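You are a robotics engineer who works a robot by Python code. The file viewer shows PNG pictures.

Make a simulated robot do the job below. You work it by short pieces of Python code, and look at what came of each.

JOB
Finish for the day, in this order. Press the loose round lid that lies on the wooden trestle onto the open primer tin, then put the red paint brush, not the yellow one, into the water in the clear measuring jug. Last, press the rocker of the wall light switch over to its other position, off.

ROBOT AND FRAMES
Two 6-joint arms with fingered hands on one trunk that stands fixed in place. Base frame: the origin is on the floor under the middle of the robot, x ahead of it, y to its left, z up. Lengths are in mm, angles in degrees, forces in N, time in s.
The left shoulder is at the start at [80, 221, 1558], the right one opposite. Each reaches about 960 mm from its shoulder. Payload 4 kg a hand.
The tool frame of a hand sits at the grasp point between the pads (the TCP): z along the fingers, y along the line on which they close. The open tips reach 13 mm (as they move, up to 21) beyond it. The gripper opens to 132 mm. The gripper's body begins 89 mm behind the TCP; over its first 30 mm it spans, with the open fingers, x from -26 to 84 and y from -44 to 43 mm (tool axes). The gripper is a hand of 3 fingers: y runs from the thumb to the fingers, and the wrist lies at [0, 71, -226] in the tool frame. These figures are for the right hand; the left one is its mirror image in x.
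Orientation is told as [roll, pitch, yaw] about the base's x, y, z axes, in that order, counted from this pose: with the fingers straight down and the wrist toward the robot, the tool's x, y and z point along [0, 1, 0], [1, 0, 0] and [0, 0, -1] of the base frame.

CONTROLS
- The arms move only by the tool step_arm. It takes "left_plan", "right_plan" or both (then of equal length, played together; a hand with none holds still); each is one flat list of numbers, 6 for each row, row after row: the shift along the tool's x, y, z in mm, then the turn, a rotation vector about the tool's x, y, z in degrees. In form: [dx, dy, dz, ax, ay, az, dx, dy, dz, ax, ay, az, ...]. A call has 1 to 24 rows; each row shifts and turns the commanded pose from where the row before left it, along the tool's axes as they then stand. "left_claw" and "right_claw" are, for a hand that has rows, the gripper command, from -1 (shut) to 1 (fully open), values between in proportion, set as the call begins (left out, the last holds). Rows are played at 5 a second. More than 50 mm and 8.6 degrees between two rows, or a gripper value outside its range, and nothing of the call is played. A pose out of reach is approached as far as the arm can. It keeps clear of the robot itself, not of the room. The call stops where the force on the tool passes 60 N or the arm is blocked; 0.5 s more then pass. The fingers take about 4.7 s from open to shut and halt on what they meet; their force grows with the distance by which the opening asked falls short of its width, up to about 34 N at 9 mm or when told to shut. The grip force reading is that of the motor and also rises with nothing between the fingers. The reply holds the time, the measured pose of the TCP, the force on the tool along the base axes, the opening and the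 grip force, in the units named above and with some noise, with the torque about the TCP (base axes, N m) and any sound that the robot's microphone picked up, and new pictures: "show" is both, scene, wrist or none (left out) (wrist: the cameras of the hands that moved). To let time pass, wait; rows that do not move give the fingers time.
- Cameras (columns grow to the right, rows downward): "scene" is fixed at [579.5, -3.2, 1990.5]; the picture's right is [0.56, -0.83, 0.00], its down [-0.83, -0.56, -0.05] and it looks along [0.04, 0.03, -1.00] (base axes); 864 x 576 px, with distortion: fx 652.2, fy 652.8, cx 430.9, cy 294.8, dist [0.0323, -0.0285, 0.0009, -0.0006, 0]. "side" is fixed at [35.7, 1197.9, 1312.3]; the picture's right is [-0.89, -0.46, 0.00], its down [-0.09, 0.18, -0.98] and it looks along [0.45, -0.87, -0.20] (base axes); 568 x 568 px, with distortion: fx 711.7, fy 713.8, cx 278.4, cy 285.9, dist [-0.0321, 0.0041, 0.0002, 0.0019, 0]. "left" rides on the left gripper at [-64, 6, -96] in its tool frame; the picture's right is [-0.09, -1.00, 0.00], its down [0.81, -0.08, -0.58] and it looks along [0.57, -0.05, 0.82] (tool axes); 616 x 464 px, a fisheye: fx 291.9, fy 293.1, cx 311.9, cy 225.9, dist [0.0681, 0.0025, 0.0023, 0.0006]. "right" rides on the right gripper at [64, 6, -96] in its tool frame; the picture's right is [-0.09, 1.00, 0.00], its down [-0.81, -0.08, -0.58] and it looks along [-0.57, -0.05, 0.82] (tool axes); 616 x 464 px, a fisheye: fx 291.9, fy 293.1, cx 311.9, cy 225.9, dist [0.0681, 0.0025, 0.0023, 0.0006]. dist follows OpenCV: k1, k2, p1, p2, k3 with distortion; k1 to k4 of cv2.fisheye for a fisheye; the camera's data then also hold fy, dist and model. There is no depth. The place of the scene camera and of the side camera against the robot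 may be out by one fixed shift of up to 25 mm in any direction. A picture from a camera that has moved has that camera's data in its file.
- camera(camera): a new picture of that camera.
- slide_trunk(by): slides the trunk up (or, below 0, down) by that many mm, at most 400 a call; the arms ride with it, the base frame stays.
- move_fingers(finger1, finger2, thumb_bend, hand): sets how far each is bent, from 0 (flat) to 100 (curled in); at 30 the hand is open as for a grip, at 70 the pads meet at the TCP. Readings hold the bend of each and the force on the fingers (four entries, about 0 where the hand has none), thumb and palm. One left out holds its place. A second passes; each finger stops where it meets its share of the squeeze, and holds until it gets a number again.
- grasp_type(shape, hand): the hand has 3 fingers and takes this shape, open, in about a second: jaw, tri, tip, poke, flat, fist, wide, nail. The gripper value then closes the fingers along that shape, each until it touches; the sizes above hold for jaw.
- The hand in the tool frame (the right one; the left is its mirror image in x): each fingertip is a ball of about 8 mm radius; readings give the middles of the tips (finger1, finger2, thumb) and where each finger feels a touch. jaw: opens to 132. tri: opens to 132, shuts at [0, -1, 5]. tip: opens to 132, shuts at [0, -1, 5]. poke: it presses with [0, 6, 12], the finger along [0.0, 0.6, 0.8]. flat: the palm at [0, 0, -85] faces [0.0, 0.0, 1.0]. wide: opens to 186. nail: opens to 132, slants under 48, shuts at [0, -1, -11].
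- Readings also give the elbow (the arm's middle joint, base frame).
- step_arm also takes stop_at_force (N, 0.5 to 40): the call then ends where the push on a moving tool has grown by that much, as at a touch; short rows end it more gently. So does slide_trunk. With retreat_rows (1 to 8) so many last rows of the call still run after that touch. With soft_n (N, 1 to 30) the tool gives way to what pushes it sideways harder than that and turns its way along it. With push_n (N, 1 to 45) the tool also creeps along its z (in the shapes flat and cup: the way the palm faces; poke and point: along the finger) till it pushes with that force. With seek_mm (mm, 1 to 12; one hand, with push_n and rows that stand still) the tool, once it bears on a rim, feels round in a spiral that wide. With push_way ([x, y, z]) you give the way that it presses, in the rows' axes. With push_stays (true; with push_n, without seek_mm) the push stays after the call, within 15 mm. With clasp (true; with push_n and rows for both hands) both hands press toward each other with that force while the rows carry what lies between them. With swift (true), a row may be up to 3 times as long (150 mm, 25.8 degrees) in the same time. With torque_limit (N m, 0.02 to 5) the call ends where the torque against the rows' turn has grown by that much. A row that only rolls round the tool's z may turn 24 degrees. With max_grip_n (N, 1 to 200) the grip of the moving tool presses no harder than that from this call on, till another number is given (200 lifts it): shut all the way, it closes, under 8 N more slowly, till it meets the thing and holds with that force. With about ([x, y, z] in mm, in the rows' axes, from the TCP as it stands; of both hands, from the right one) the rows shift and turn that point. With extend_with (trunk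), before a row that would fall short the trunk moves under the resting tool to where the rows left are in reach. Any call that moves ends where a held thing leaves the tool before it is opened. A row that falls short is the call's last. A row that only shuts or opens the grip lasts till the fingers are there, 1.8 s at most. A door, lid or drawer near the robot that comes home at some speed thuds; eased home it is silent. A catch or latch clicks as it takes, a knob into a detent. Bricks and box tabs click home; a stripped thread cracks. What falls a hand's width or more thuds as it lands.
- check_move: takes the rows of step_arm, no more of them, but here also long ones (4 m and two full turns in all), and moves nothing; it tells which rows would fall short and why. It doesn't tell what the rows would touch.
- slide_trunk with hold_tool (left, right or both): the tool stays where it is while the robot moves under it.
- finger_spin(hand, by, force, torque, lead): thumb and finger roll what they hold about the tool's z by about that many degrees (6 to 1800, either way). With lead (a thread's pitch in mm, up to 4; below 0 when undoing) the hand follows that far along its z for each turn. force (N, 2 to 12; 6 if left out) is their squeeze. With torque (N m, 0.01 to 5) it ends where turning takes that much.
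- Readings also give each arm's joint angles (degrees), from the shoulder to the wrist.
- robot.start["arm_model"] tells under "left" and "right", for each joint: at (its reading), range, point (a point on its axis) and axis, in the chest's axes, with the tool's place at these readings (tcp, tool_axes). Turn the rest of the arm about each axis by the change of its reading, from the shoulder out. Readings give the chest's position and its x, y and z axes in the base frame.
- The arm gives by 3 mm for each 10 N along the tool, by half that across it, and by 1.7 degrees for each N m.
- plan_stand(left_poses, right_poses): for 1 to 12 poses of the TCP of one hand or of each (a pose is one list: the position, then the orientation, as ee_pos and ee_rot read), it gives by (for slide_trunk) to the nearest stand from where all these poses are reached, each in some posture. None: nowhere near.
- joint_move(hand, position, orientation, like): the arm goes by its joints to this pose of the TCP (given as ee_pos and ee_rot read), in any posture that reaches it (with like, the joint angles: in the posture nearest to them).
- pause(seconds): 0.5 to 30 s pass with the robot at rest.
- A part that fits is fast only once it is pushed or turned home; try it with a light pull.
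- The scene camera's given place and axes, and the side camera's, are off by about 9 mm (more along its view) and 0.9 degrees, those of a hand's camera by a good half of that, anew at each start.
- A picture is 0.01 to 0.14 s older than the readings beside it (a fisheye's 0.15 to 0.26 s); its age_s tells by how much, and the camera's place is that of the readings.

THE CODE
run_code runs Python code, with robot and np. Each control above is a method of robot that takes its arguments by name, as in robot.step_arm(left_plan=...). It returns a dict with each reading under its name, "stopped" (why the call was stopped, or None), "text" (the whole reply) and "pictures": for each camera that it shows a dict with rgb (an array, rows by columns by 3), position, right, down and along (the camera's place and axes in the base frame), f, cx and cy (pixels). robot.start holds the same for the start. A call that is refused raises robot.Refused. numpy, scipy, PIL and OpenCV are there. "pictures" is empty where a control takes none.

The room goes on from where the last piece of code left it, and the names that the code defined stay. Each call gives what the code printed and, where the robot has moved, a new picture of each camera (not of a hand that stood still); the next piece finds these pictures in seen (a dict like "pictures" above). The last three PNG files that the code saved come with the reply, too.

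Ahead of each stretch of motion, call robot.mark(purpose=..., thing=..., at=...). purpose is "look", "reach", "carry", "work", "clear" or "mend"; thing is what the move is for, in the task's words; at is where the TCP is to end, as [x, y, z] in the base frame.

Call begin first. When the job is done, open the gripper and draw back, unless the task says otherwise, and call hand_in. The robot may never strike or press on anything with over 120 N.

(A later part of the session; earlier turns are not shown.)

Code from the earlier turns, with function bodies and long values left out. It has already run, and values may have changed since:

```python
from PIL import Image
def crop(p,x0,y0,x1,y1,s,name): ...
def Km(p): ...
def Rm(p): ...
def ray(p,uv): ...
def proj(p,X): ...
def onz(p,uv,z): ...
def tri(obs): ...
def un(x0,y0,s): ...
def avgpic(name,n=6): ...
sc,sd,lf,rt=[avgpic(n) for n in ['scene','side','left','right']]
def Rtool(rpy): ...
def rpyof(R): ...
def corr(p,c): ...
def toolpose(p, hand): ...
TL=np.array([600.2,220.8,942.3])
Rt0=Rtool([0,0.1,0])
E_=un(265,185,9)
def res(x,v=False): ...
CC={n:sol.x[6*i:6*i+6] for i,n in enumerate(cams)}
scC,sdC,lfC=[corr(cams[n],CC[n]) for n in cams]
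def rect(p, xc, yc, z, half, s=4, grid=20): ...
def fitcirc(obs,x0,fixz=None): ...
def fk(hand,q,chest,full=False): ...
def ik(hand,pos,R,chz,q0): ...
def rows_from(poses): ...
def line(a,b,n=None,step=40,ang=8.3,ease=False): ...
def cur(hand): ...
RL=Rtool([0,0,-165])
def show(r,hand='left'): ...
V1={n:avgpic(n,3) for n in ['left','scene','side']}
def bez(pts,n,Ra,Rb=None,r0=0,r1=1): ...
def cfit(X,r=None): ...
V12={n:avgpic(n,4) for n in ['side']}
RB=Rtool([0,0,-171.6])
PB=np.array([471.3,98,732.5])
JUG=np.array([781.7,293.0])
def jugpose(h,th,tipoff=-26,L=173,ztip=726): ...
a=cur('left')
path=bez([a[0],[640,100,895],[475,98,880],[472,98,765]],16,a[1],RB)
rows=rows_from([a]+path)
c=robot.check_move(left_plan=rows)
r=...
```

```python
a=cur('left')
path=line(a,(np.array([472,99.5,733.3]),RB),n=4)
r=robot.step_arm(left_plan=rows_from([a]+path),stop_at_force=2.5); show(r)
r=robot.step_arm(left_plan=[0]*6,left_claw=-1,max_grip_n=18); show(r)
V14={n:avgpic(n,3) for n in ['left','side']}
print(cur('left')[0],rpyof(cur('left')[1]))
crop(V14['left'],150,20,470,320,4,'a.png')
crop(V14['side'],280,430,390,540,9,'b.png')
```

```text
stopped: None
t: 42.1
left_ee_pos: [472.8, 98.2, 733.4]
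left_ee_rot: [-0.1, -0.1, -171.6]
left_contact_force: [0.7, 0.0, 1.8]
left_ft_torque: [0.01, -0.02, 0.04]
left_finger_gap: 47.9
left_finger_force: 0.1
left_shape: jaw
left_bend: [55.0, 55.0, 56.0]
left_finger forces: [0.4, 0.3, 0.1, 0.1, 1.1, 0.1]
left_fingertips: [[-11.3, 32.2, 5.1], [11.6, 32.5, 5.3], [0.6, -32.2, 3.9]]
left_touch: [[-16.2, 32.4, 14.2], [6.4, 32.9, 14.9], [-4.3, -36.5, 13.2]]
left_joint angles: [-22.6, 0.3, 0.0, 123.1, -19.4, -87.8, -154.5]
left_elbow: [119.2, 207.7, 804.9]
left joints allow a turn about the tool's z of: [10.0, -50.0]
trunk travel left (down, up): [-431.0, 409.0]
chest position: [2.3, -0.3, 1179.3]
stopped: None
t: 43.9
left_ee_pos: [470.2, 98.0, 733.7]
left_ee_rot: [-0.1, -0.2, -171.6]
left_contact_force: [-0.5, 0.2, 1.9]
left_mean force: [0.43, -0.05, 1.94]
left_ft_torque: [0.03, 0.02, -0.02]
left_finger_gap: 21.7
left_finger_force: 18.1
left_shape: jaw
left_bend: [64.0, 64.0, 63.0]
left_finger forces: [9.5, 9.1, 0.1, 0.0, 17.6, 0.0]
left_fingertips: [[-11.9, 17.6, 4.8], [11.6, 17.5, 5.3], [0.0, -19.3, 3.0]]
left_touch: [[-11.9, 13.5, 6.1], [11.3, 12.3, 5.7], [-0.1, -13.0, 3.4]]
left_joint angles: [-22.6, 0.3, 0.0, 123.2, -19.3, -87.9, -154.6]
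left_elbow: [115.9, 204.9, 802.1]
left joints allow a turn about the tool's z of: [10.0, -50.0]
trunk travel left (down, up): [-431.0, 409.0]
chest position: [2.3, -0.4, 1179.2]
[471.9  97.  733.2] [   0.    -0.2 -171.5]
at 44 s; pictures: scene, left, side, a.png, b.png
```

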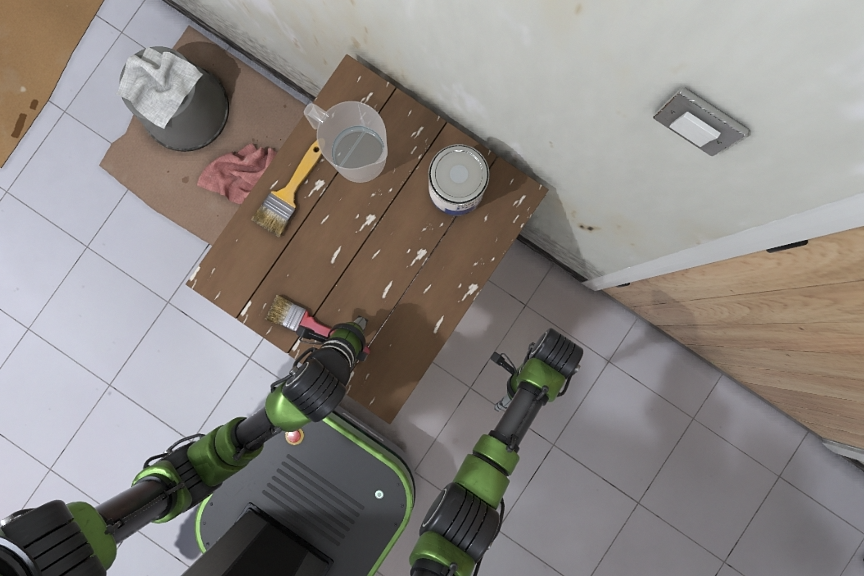

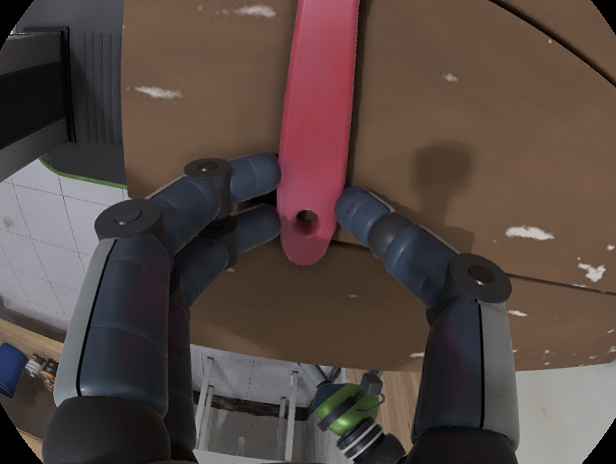

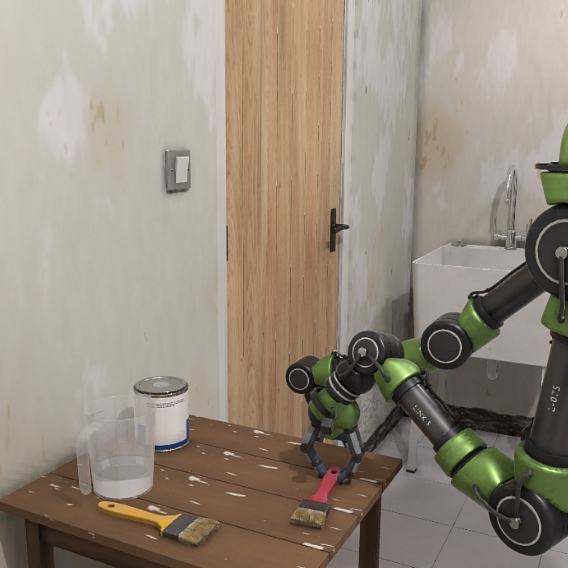

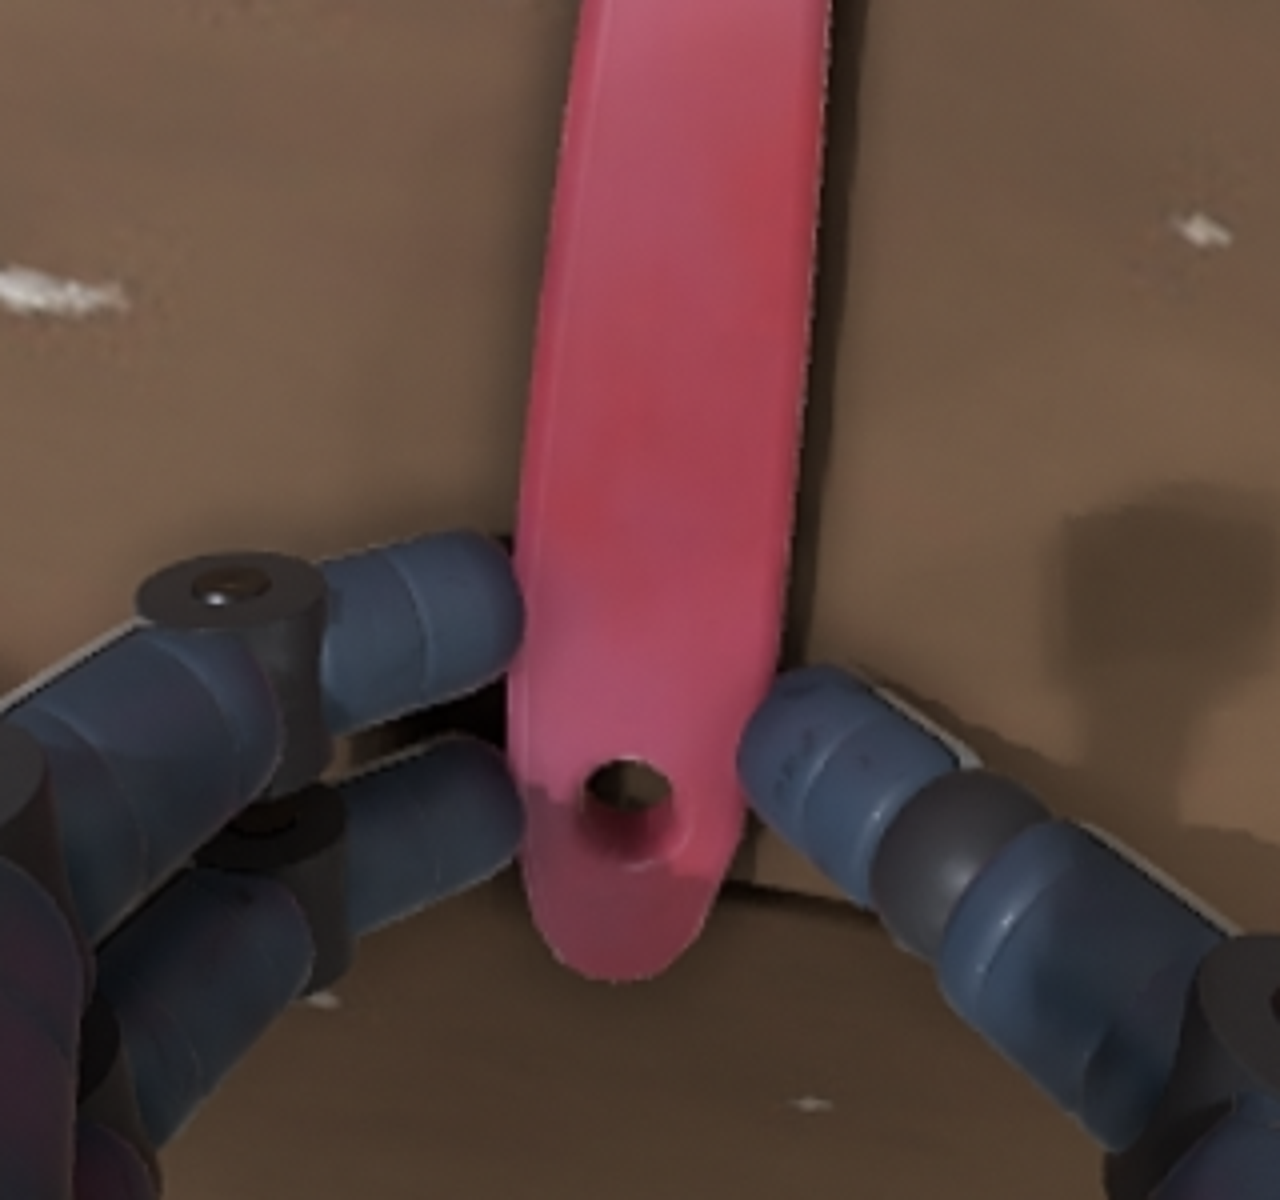

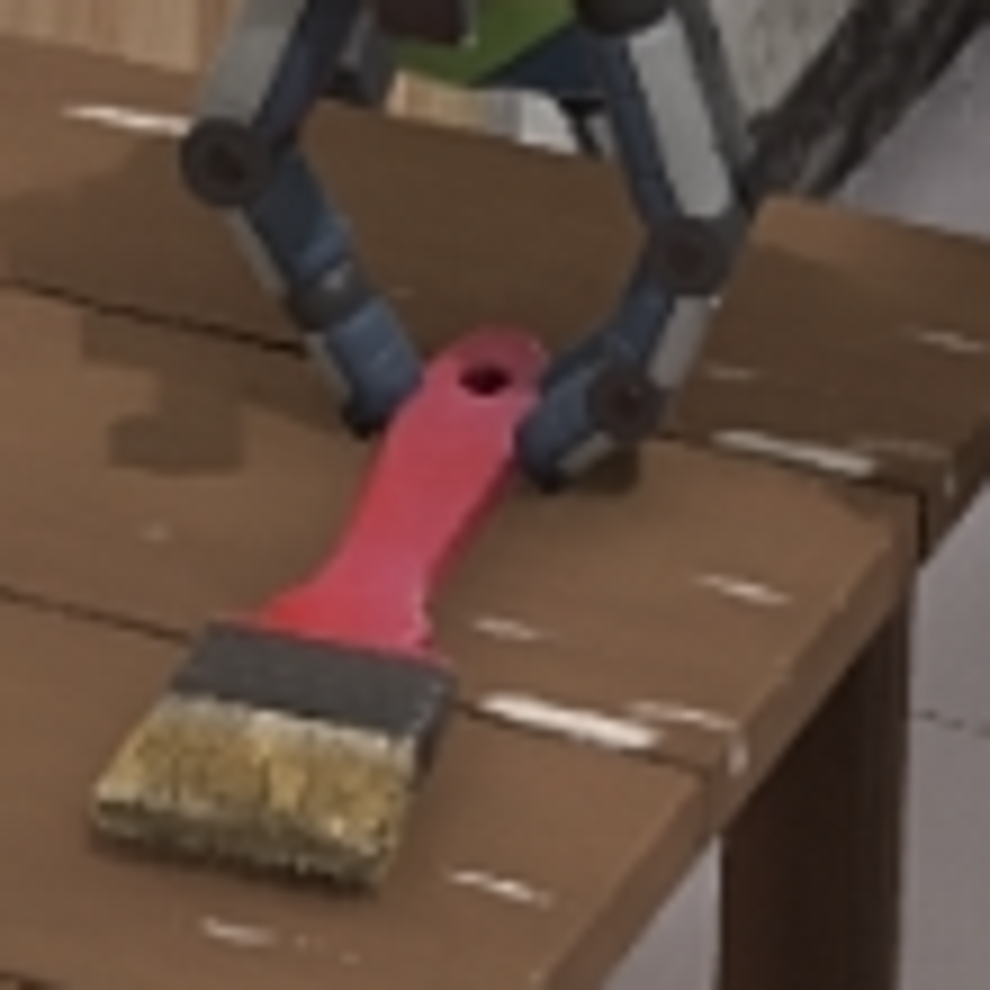

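```python
def redmask(p):
    im=p['rgb'].astype(int); return (im[...,0]-im[...,1]>60)&(im[...,2]>im[...,1])
m0=redmask(V14['left'])[:,250:380]
pj,Rj=jugpose(-25,19,tipoff=-32)   # brush axis lies about 7 mm beyond the TCP
robot.mark(purpose='carry',thing='red paint brush',at=[float(v) for v in pj])
r=robot.step_arm(left_plan=[0,0,-5,0,0,0, 0,0,-9,0,0,0, 0,0,-12,0,0,0],show='wrist'); show(r)
m1=redmask(r['pictures']['left'])[:,250:380]; iou=(m0&m1).sum()/(m0|m1).sum(); print('iou',iou)
if iou>.88 and r['stopped'] is None:
    a=cur('left'); top=pj+[0,0,170]
    path=bez([a[0],a[0]+[10,10,225],top+[-170,-80,25],top],22,a[1],Rj,.03,.95)
    rows=rows_from([a]+path); print(np.abs(np.array(rows).reshape(-1,6)).max(0))
    c=robot.check_move(left_plan=rows);print(c['text'])
    if 'every row' in c['text']:
        r=robot.step_arm(left_plan=rows); show(r)
V15={n:avgpic(n,3) for n in ['left','side','scene']}
print(cur('left')[0],rpyof(cur('left')[1]))
crop(V15['side'],40,240,240,520,4,'a.png')
crop(V15['scene'],280,70,420,210,7,'b.png')
```

```text
stopped: None
t: 45.0
left_ee_pos: [469.9, 97.6, 758.3]
left_ee_rot: [0.0, -0.1, -171.6]
left_contact_force: [-0.6, 0.4, 0.1]
left_ft_torque: [-0.05, 0.01, 0.01]
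left_finger_gap: 21.6
left_finger_force: 17.6
left_shape: jaw
left_bend: [64.0, 64.0, 63.0]
left_finger forces: [8.7, 9.1, 0.0, 0.0, 17.6, 0.0]
left_fingertips: [[-11.9, 17.6, 4.8], [11.6, 17.5, 5.3], [0.0, -19.3, 3.0]]
left_touch: [[-10.9, 13.1, 5.4], [10.8, 12.3, 4.6], [-0.3, -13.2, 3.6]]
left_joint angles: [-22.6, 2.1, 0.0, 125.9, -19.3, -92.1, -156.0]
left_elbow: [127.5, 200.7, 802.5]
left joints allow a turn about the tool's z of: [10.0, -50.0]
trunk travel left (down, up): [-431.0, 409.0]
chest position: [2.6, -0.3, 1179.2]
iou 0.9697159565580619
[11.8 31.6 26.   2.4  4.4  3.3]
every row is in reach
left fingertips at the last pose, as now bent (base frame): [[798.0, 266.0, 1048.0], [805.0, 263.0, 1070.0], [815.0, 298.0, 1060.0]]
stopped: None
t: 49.9
left_ee_pos: [804.6, 283.8, 1060.1]
left_ee_rot: [71.1, 0.3, -115.2]
left_contact_force: [-0.3, 0.2, 0.5]
left_ft_torque: [0.02, -0.01, 0.02]
left_finger_gap: 21.5
left_finger_force: 18.7
left_shape: jaw
left_bend: [64.0, 64.0, 63.0]
left_finger forces: [8.9, 8.7, 0.0, 0.0, 17.4, 0.0]
left_fingertips: [[-11.9, 17.6, 4.8], [11.6, 17.5, 5.3], [0.0, -19.3, 3.0]]
left_touch: [[-11.7, 13.5, 4.6], [10.8, 11.3, 5.6], [0.2, -12.5, 4.8]]
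left_joint angles: [10.2, 36.7, 0.0, 102.9, -6.8, -63.9, -98.2]
left_elbow: [330.8, 266.6, 898.4]
left joints allow a turn about the tool's z of: [50.0, -290.0]
trunk travel left (down, up): [-431.0, 409.0]
chest position: [4.1, 1.4, 1177.8]
[ 804.4  284.3 1060.6] [  71.1    0.4 -115.2]
at 50 s; pictures: scene, left, side, a.png, b.png
```

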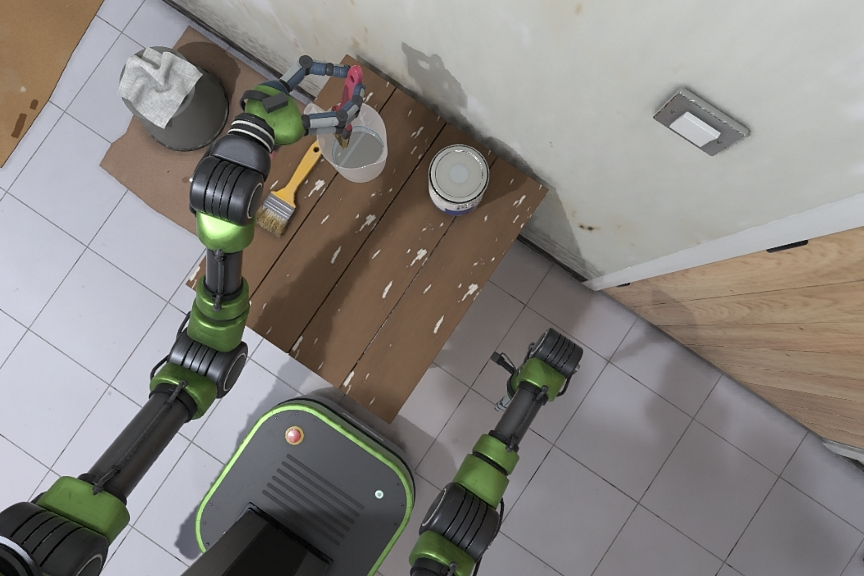

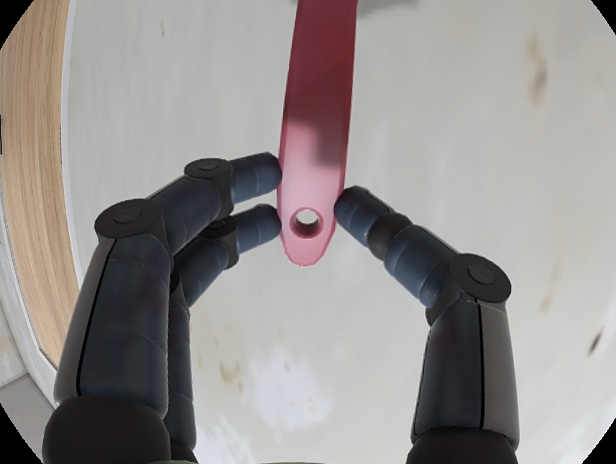

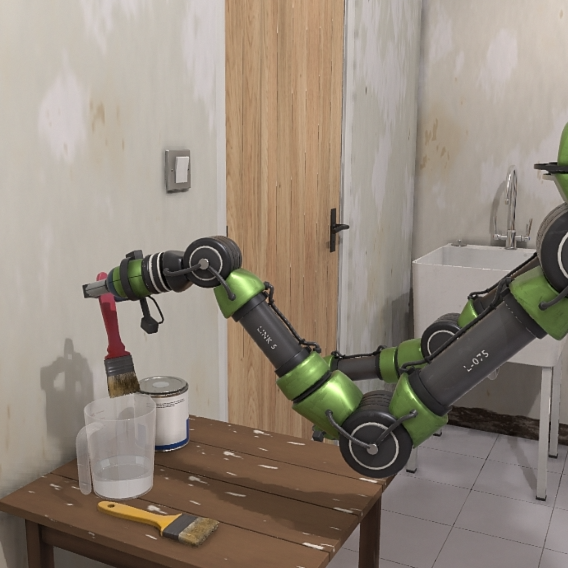

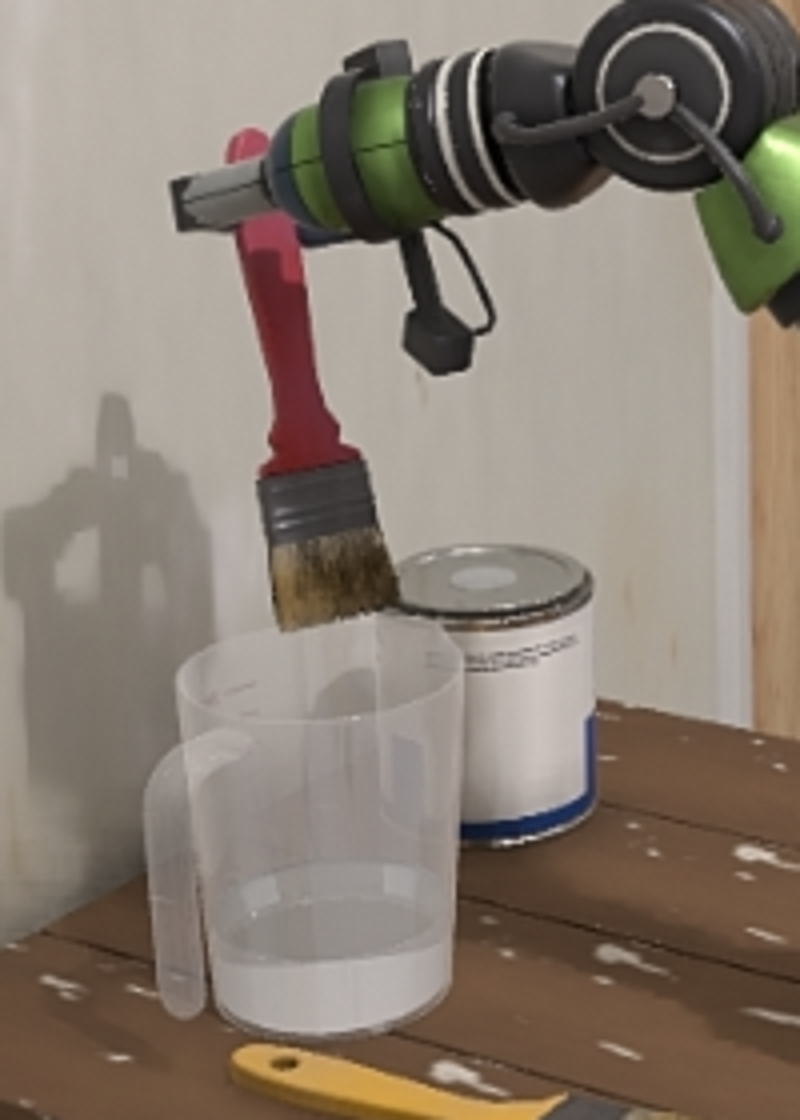

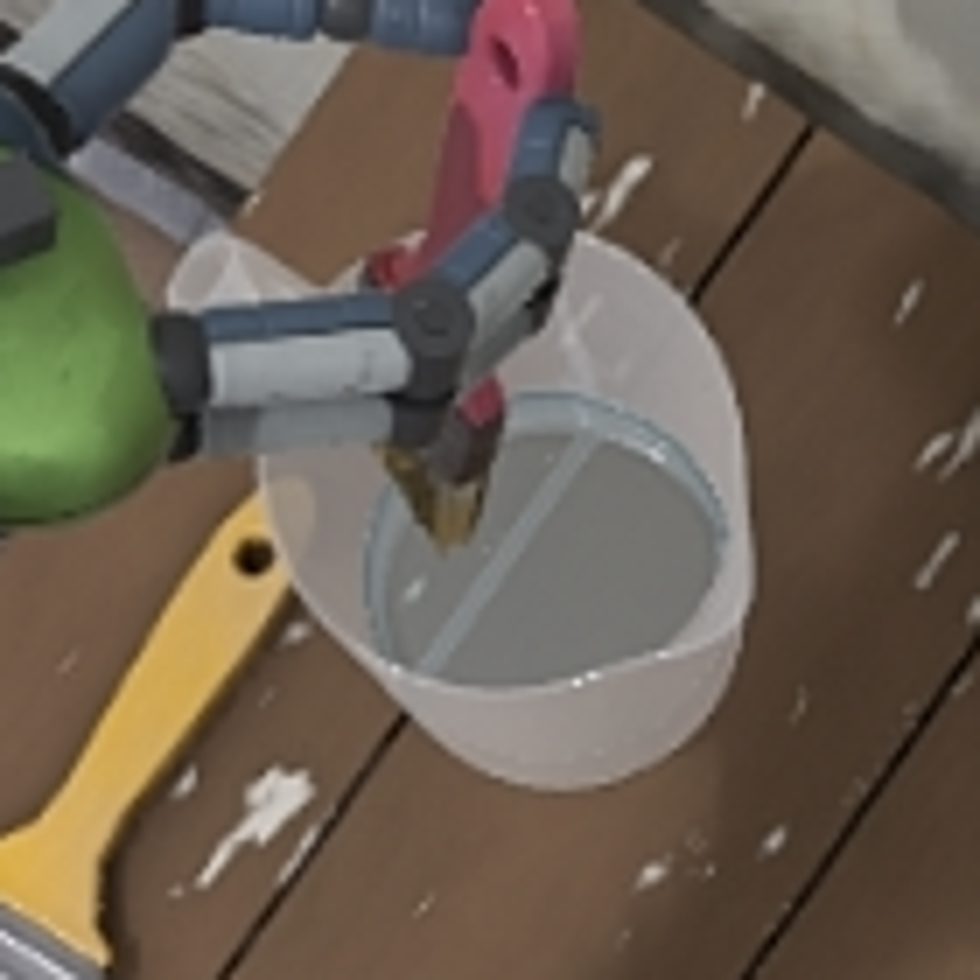

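```python
Q_=un(40,240,4);R_=un(280,70,7)
pT,RT=cur('left')
X,e=tri([(sdC,Q_(398,603)),(scC,R_(450,548))]);print('corner -y',X,e,RT.T@(X-pT))
# other corner: on the side ray, in the plane of the brush
def onplane(p,uv,p0,n):
    d=ray(p,uv);o=p['position'];return o+d*((p0-o)@n)/(d@n)
X2=onplane(sdC,Q_(283,630),X,RT[:,2]);print('corner +y',X2,RT.T@(X2-pT))
print('mid',(X+X2)/2-np.r_[JUG,0],np.linalg.norm(X[:2]-JUG),np.linalg.norm(X2[:2]-JUG))
for uv in [(403,338),(408,312),(432,376),(470,368),(398,240)]:
    for yy in [-4,6,16]:
        Xc=onplane(sdC,Q_(*uv),pT+RT[:,1]*yy,RT[:,1]);print(uv,yy,RT.T@(Xc-pT),Xc,round(np.linalg.norm(Xc[:2]-JUG),1))
# housing seen from above at the start
for uv in [(715,520),(845,600),(790,680),(720,625)]:
    for z in [1035,1060]:
        Xc=onz(scC,E_(*uv),z);print(uv,Rt0.T@(Xc-TL))
```

```text
corner -y [750.  281.2 896.7] [array([-0.6, -0.1]), array([0. , 0.7])] [-170.4   27.     7.9]
corner +y [771.4 327.7 895.9] [-171.6  -24.2    7.9]
mid [-21.   11.5 896.3] 33.77713661082992 36.19182074726225
(403, 338) -4 [ -67.9   -4.  -106.2] [ 695.2  340.2 1030.9] 98.5
(403, 338) 6 [-66.8   6.  -85.8] [ 708.9  322.8 1025.3] 78.7
(403, 338) 16 [-65.6  16.  -65.3] [ 722.5  305.4 1019.6] 60.5
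(408, 312) -4 [ -58.9   -4.  -114.3] [ 690.9  342.2 1042. ] 103.2
(408, 312) 6 [-57.6   6.  -94. ] [ 704.5  324.8 1036.6] 83.5
(408, 312) 16 [-56.2  16.  -73.7] [ 718.   307.4 1031.2] 65.3
(432, 376) -4 [ -84.8   -4.  -124.8] [ 674.4  350.1 1020.9] 121.5
(432, 376) 6 [ -84.     6.  -104.7] [ 687.6  332.8 1015.1] 102.2
(432, 376) 16 [-83.2  16.  -84.6] [ 700.8  315.6 1009.3] 84.0
(470, 368) -4 [ -85.5   -4.  -156.4] [ 647.1  362.8 1030.6] 151.6
(470, 368) 6 [ -84.7    6.  -137. ] [ 659.8  345.9 1024.9] 132.9
(470, 368) 16 [ -83.9   16.  -117.5] [ 672.4  328.9 1019.3] 115.0
(398, 240) -4 [ -31.4   -4.  -116.7] [ 696.9  339.1 1068.8] 96.5
(398, 240) 6 [-29.5   6.  -96.4] [ 710.6  321.7 1064. ] 76.7
(398, 240) 16 [-27.6  16.  -76.2] [ 724.3  304.3 1059.1] 58.5
(715, 520) [-54.8  15.  -92.7]
(715, 520) [ -59.5   14.2 -117.7]
(845, 600) [-79.5  16.1 -92.7]
(845, 600) [ -83.5   15.2 -117.7]
(790, 680) [-79.5   0.4 -92.7]
(790, 680) [ -83.5   -0.  -117.7]
(720, 625) [-65.1   1.5 -92.7]
(720, 625) [ -69.5    1.  -117.7]
at 50 s; pictures: none, as the robot has not moved
```

```python
a=cur('left'); hv=np.array([np.cos(np.radians(-25)),np.sin(np.radians(-25)),0])
b=(a[0]-2.5*hv+[0,-1,-148],a[1])
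r=robot.step_arm(left_plan=rows_from([a]+line(a,b,n=9,ease=True))); show(r)
if r['stopped'] is None and np.linalg.norm(r['left_contact_force'])<2.5:
    r=robot.step_arm(left_plan=rows_from([b]+line(b,(b[0]+[0,0,-28],b[1]),n=14)),stop_at_force=1.5); show(r)
V16={n:avgpic(n,3) for n in ['left','side','scene']}
print(cur('left')[0],rpyof(cur('left')[1]))
crop(V16['side'],50,350,220,520,6,'a.png')
crop(V16['scene'],280,70,420,210,7,'b.png')
```

```text
stopped: None
t: 52.1
left_ee_pos: [801.2, 282.6, 912.5]
left_ee_rot: [70.9, 0.4, -115.2]
left_contact_force: [-0.5, 0.2, -0.7]
left_ft_torque: [0.04, -0.01, -0.01]
left_finger_gap: 21.4
left_finger_force: 18.1
left_shape: jaw
left_bend: [64.0, 65.0, 63.0]
left_finger forces: [8.1, 8.4, 0.1, 0.0, 16.7, 0.1]
left_fingertips: [[-11.9, 17.6, 4.8], [11.6, 17.5, 5.3], [0.5, -20.5, 3.7]]
left_touch: [[-10.4, 13.2, 4.6], [11.2, 11.7, 4.5], [0.4, -14.4, 3.8]]
left_joint angles: [10.0, 23.9, 0.0, 95.8, -9.0, -44.2, -94.7]
left_elbow: [263.8, 255.0, 851.5]
left joints allow a turn about the tool's z of: [30.0, -300.0]
trunk travel left (down, up): [-431.0, 409.0]
chest position: [3.9, 1.4, 1177.8]
stopped: stopped in row 13 (left hand): the force on the tool changed by as much as was asked; the commanded pose now lies on the row's line, as far along as the tool got
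t: 55.1
left_ee_pos: [801.6, 282.7, 890.6]
left_ee_rot: [71.0, 0.3, -115.2]
left_contact_force: [0.2, 0.4, 1.3]
left_ft_torque: [0.02, -0.03, -0.01]
left_finger_gap: 21.4
left_finger_force: 17.7
left_shape: jaw
left_bend: [64.0, 65.0, 63.0]
left_finger forces: [8.4, 8.5, 0.0, 0.1, 16.8, 0.0]
left_fingertips: [[-11.9, 17.6, 4.8], [11.6, 17.5, 5.3], [0.5, -20.5, 3.7]]
left_touch: [[-10.9, 12.2, 4.7], [11.4, 12.0, 4.5], [-0.5, -13.3, 3.0]]
left_joint angles: [10.1, 22.7, 0.0, 93.9, -9.4, -41.2, -94.1]
left_elbow: [255.5, 250.8, 849.2]
left joints allow a turn about the tool's z of: [30.0, -300.0]
trunk travel left (down, up): [-431.0, 409.0]
chest position: [3.8, 1.4, 1177.8]
stopped in row 13 (left hand): the force on the tool changed by as much as was asked; the commanded pose now lies on the row's line, as far along as the tool got
[801.5 283.9 891.3] [  71.     0.3 -115.1]
at 55 s; pictures: scene, left, side, a.png, b.png
```

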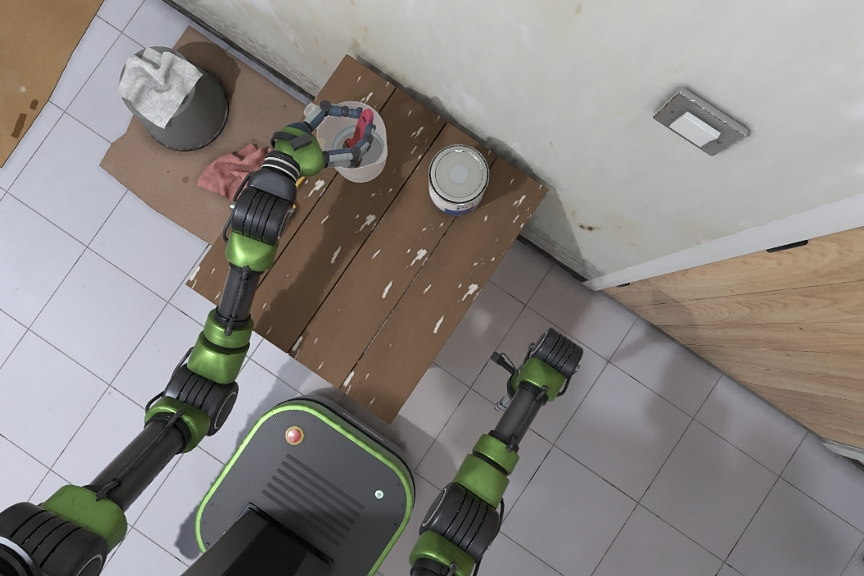

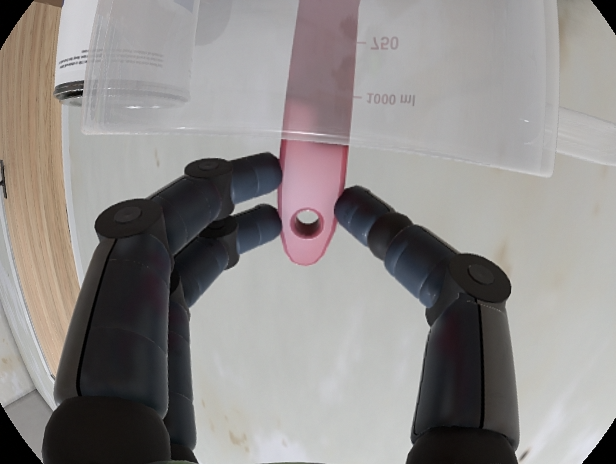

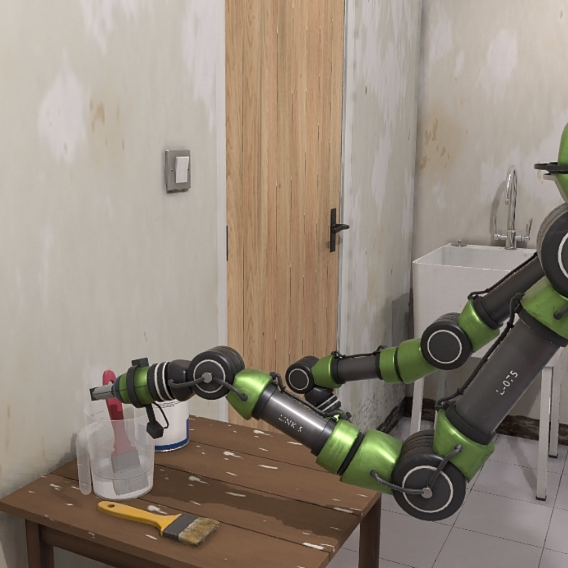

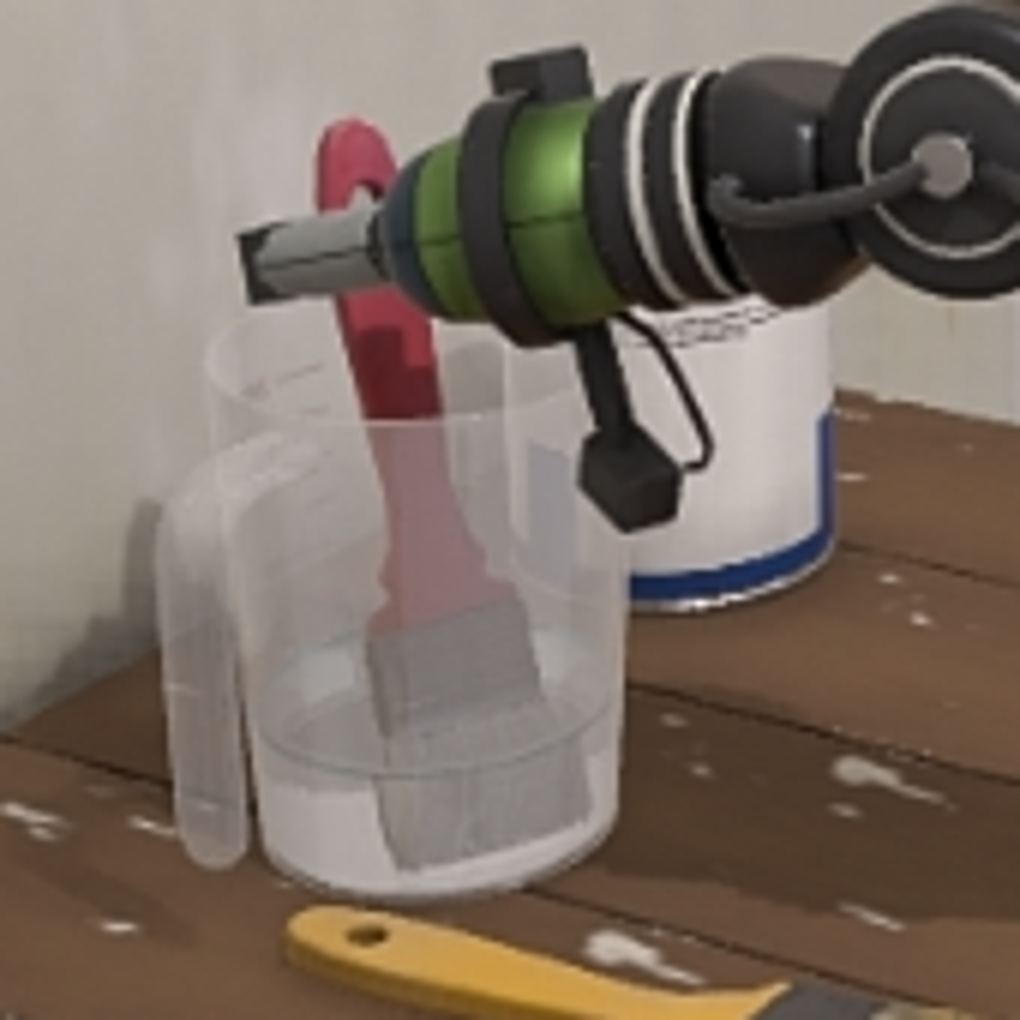

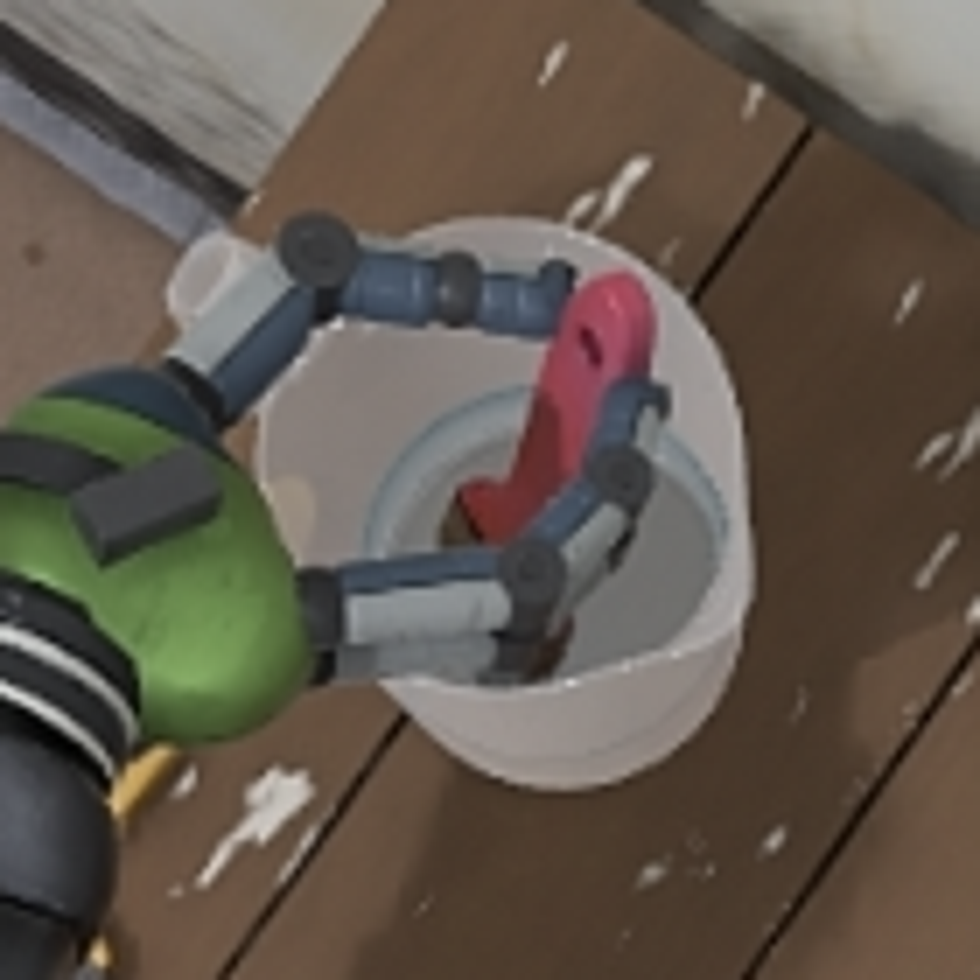

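```python
a=cur('left'); b=(a[0]-130*hv+[0,0,75],a[1])
robot.mark(purpose='clear',thing='red paint brush',at=[float(v) for v in b[0]])
r=robot.step_arm(left_plan=[0]*6,left_claw=-0.3); show(r)
if r['left_finger_gap']>38:
    r=robot.step_arm(left_plan=rows_from([a]+line(a,b,n=8,ease=True))); show(r)
V17={n:avgpic(n,3) for n in ['left','side','scene']}
crop(V17['side'],50,350,220,520,6,'a.png')
crop(V17['scene'],280,70,420,210,7,'b.png')
a=cur('right'); RS=Rtool([0,-75,0]); SW=np.array([932.3,-129,1263.]); PK=np.array([0,6,12.])
pre=SW-RS@PK-[55,0,0]
path=bez([a[0],[650,-235,800],[700,-150,1250],pre],24,a[1],RS,0,.8)
q=r['right_joint angles']
for p,R in path:
    q,e=ik('right',p,R,1178,q);print(p,q,round(e,1),fk('right',q,np.array([5.7,.5,1178]),True)[2][3])
rowsR=rows_from([a]+path);print(np.linalg.norm(np.array(rowsR).reshape(-1,6)[:,:3],axis=1).max())
print(robot.check_move(right_plan=rowsR)['text'])
```

```text
stopped: None
t: 56.3
left_ee_pos: [801.7, 282.4, 890.6]
left_ee_rot: [71.0, 0.3, -115.2]
left_contact_force: [-1.4, 0.6, -0.1]
left_mean force: [0.17, -0.06, 0.24]
left_ft_torque: [-0.04, -0.01, -0.02]
left_finger_gap: 45.5
left_finger_force: 0.1
left_shape: jaw
left_bend: [56.0, 56.0, 56.0]
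left_finger forces: [0.1, 0.1, 0.1, 0.1, 0.1, 0.0]
left_fingertips: [[-12.2, 30.6, 5.9], [12.0, 30.9, 5.1], [0.3, -32.1, 4.0]]
left_joint angles: [10.1, 22.7, 0.0, 93.9, -9.4, -41.1, -94.0]
left_elbow: [255.5, 250.8, 849.2]
left joints allow a turn about the tool's z of: [30.0, -300.0]
trunk travel left (down, up): [-431.0, 409.0]
chest position: [3.8, 1.4, 1177.8]
stopped: None
t: 58.4
left_ee_pos: [683.6, 337.5, 965.1]
left_ee_rot: [71.0, 0.3, -115.2]
left_contact_force: [0.1, -0.1, -0.3]
left_ft_torque: [0.05, 0.03, -0.03]
left_finger_gap: 45.4
left_finger_force: 0.2
left_shape: jaw
left_bend: [56.0, 56.0, 56.0]
left_finger forces: [0.1, 0.0, 0.0, 0.0, 0.1, 0.0]
left_fingertips: [[-12.2, 30.6, 5.9], [12.0, 30.9, 5.1], [0.3, -32.1, 4.0]]
left_joint angles: [20.8, 15.2, 0.0, 119.7, 4.9, -59.1, -106.3]
left_elbow: [207.7, 272.2, 827.3]
left joints allow a turn about the tool's z of: [40.0, -90.0]
trunk travel left (down, up): [-431.0, 409.0]
chest position: [3.7, 0.7, 1178.5]
[ 602.1 -220.9  573.3] [   0.1   40.2    0.    35.6   -0.  -115.    -0.1] 5.9 [ 351.3 -220.7  916.3]
[ 605.4 -221.6  589.7] [   0.1   40.6    0.    36.9   -0.1 -115.    -0.2] 16.9 [ 352.9 -221.   918. ]
[ 609.6 -222.   611.2] [   0.2   40.7    0.    39.2   -0.1 -115.    -0.2] 31.0 [ 353.3 -221.2  918.4]
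[ 614.6 -221.9  637.2] [   0.2   39.6    0.    44.    -0.1 -115.    -0.2] 47.0 [ 348.6 -221.2  913.5]
[ 620.2 -221.3  667.2] [   0.1   34.6    0.    56.1   -0.  -115.    -0.1] 63.0 [ 324.2 -220.8  890.8]
[ 626.3 -219.9  700.7] [  -0.    28.     0.    71.3    0.1 -115.     0. ] 75.0 [ 289.7 -220.2  864.8]
[ 633.  -217.7  737.2] [  -0.3   24.2    0.    82.3    0.1 -115.     0.3] 83.0 [ 268.2 -219.4  851.5]
[ 640.3 -214.7  776.2] [  -0.6   22.2    0.    90.8    0.2 -115.     0.7] 88.0 [ 256.6 -218.4  845.1]
[ 648.2 -210.9  817.1] [  -1.1   21.5    0.    97.4    0.2 -115.     1.2] 90.9 [ 252.7 -217.1  843. ]
[ 656.8 -206.4  859.3] [  -1.6   21.9    0.   102.7    0.1 -115.     1.7] 91.9 [ 255.2 -215.3  844.3]
[ 666.1 -201.3  902.3] [  -2.3   23.3    0.   106.7   -0.2 -115.     2.2] 91.3 [ 263.4 -213.   848.8]
[ 676.1 -195.5  945.7] [  -3.    25.7    0.   109.6   -0.6 -115.     2.6] 89.0 [ 276.5 -210.   856.5]
[ 687.1 -189.2  988.7] [  -3.8   28.8    0.   111.3   -1.3 -115.     3. ] 85.0 [ 293.5 -206.   867.7]
[ 699.1 -182.6 1030.9] [  -4.7   32.6    0.   111.9   -2.1 -115.     3.3] 79.0 [ 313.3 -201.1  882.6]
[ 712.2 -175.7 1071.6] [  -5.6   36.9    0.   111.4   -3.  -115.     3.5] 70.7 [ 334.5 -195.4  901. ]
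[ 726.5 -168.6 1110.2] [  -6.5   41.6    0.   110.1   -4.  -115.     3.6] 60.1 [ 355.6 -189.1  922.8]
[ 742.2 -161.6 1146. ] [  -7.3   46.4    0.   108.    -5.  -115.     3.6] 47.0 [ 375.5 -182.7  946.9]
[ 759.4 -154.7 1178.2] [  -7.9   51.6    0.   104.    -5.6 -115.     3.7] 39.0 [ 394.7 -176.6  975.1]
[ 778.  -148.1 1206.1] [  -8.4   57.4    0.    97.7   -5.9 -115.     4. ] 37.2 [ 413.  -171.4 1008.2]
[ 797.9 -142.1 1228.5] [  -8.7   63.     0.    91.    -6.  -115.     4.3] 30.7 [ 427.5 -167.3 1041.7]
[ 818.2 -137.1 1244.6] [  -8.8   67.9    0.    84.5   -5.9 -115.     4.6] 20.4 [ 437.6 -164.7 1072.4]
[ 837.3 -133.2 1254.4] [  -8.9   71.8    0.    79.    -5.7 -115.     4.8] 7.9 [ 443.7 -163.3 1096.8]
[ 853.2 -130.5 1258.9] [  -8.9   74.2    0.    74.7   -5.6 -114.1    5. ] 0.0 [ 446.9 -162.9 1112.6]
[ 864.2 -129.  1260.3] [  -8.9   75.6    0.    71.2   -5.5 -112.1    5.2] 0.0 [ 448.3 -162.8 1121.6]
44.85209445443415
right hand would fall short: row 1, 2, 3, 4, 5, 6, 7, 8, 9, 10, 11, 18, 19, 20, 21, 22, 23, 24 (row 1: joint 5 at its end (1 is at the shoulder); short by 11.0 mm and 1.0 degrees; another posture of the arm reaches the last pose; with extend_with the robot looks for a place from which the rows are in reach)
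right fingertips at the last pose, as now bent (base frame): [[884.0, -117.0, 1333.0], [884.0, -141.0, 1333.0], [845.0, -129.0, 1189.0]]
at 58 s; pictures: scene, left, side, a.png, b.png
```

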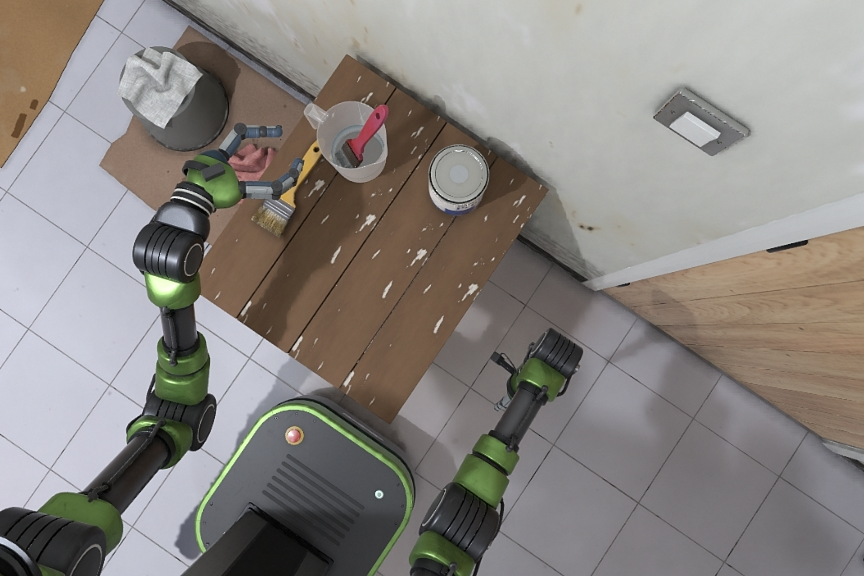

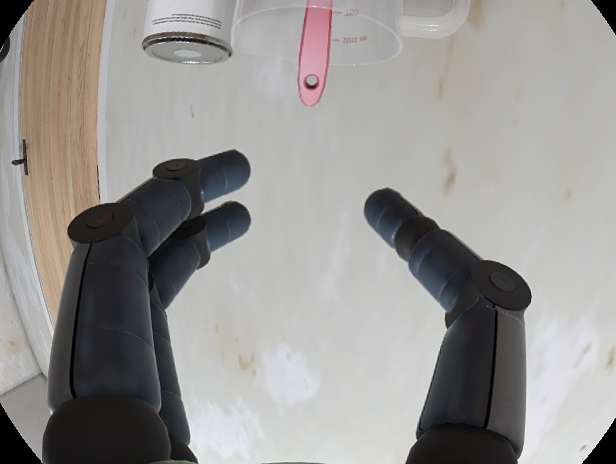

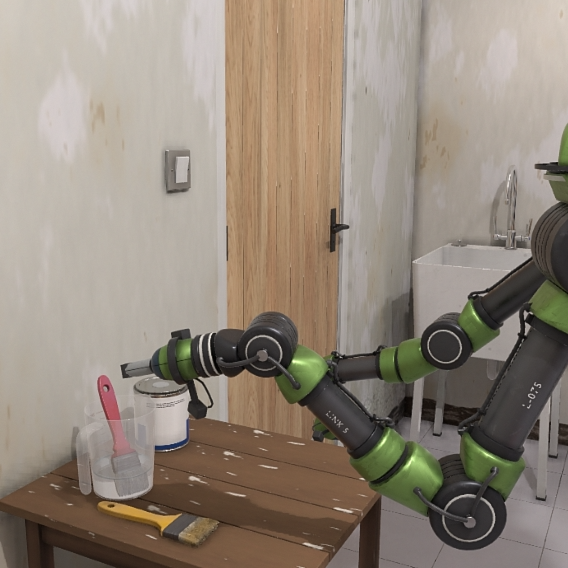

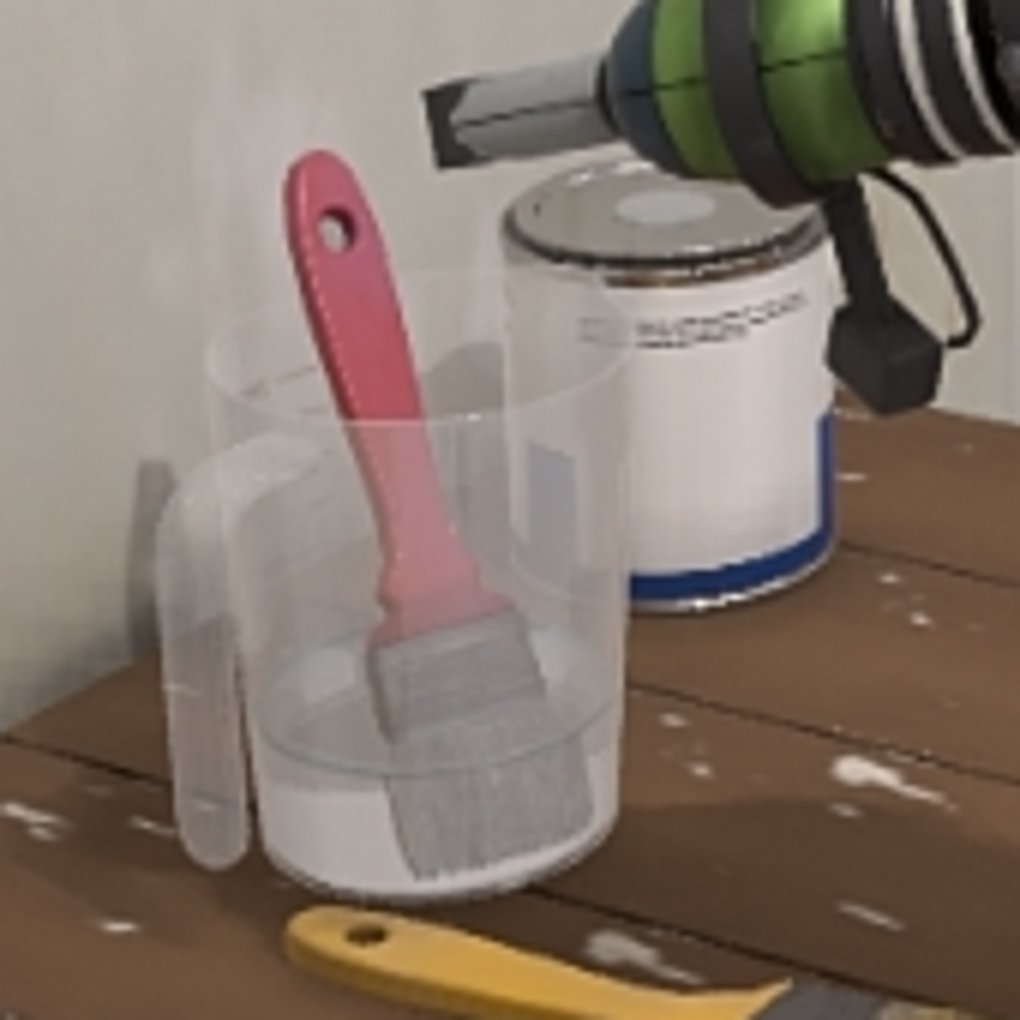

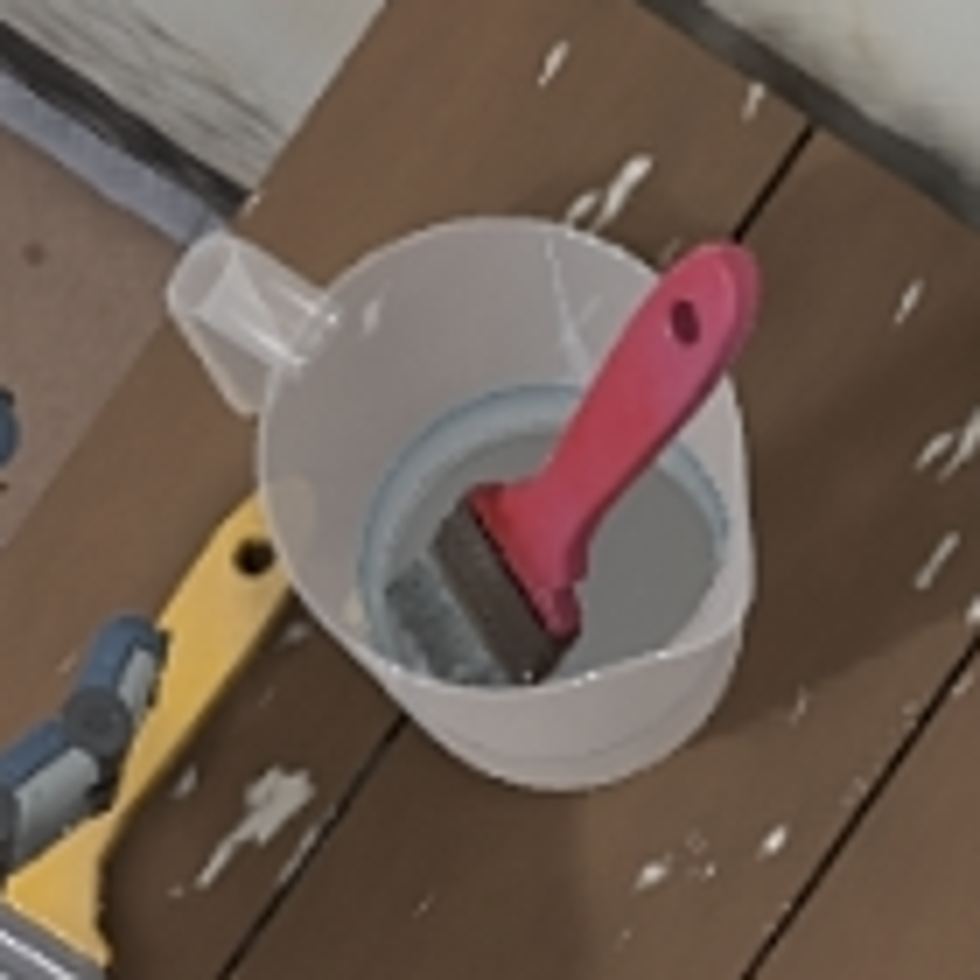

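```python
RS=Rtool([0,-78,0]); pre=SW-RS@PK-[50,0,0]
c=np.array([5.7,.5,1558]); q0=np.array(r['right_joint angles']);print(q0)
for p in [pre,pre+[60,0,0]]:
    print(ik('right',p,RS,1558,[-8,40,0,70,-5,-80,5]))
q1,_=ik('right',pre,RS,1558,[-8,40,0,70,-5,-80,5])
for s in np.linspace(0,1,8):
    p,R=fk('right',q0+(q1-q0)*s,c);print(p,rpyof(R))
```

```text
[   0.    39.2    0.    36.5    0.  -115.6    0. ]
(array([ -8.9,  37.6,   0. ,  74.2,  -5.7, -74.2,   8.6]), np.float64(2.680660008466528e-13))
(array([ -8.1,  48.9,   0. ,  53.4,  -5.5, -64.6,   8.7]), np.float64(5.818425291962498e-14))
[ 598.2 -220.3  944.5] [-0.  -0.1  0. ]
[ 651.3 -212.9  963.6] [ -1.4 -11.2   0.6]
[ 702.5 -203.2  992.3] [ -2.6 -22.3   1.3]
[ 750.1 -191.2 1030.4] [ -3.4 -33.4   2. ]
[ 792.  -177.3 1077.2] [ -4.  -44.6   2.6]
[ 826.8 -161.9 1131.9] [ -4.1 -55.7   3. ]
[ 853.  -145.6 1193.1] [ -3.4 -66.9   2.8]
[ 869.3 -129.  1259.6] [ -0. -78.   0.]
at 58 s; pictures: none, as the robot has not moved
```

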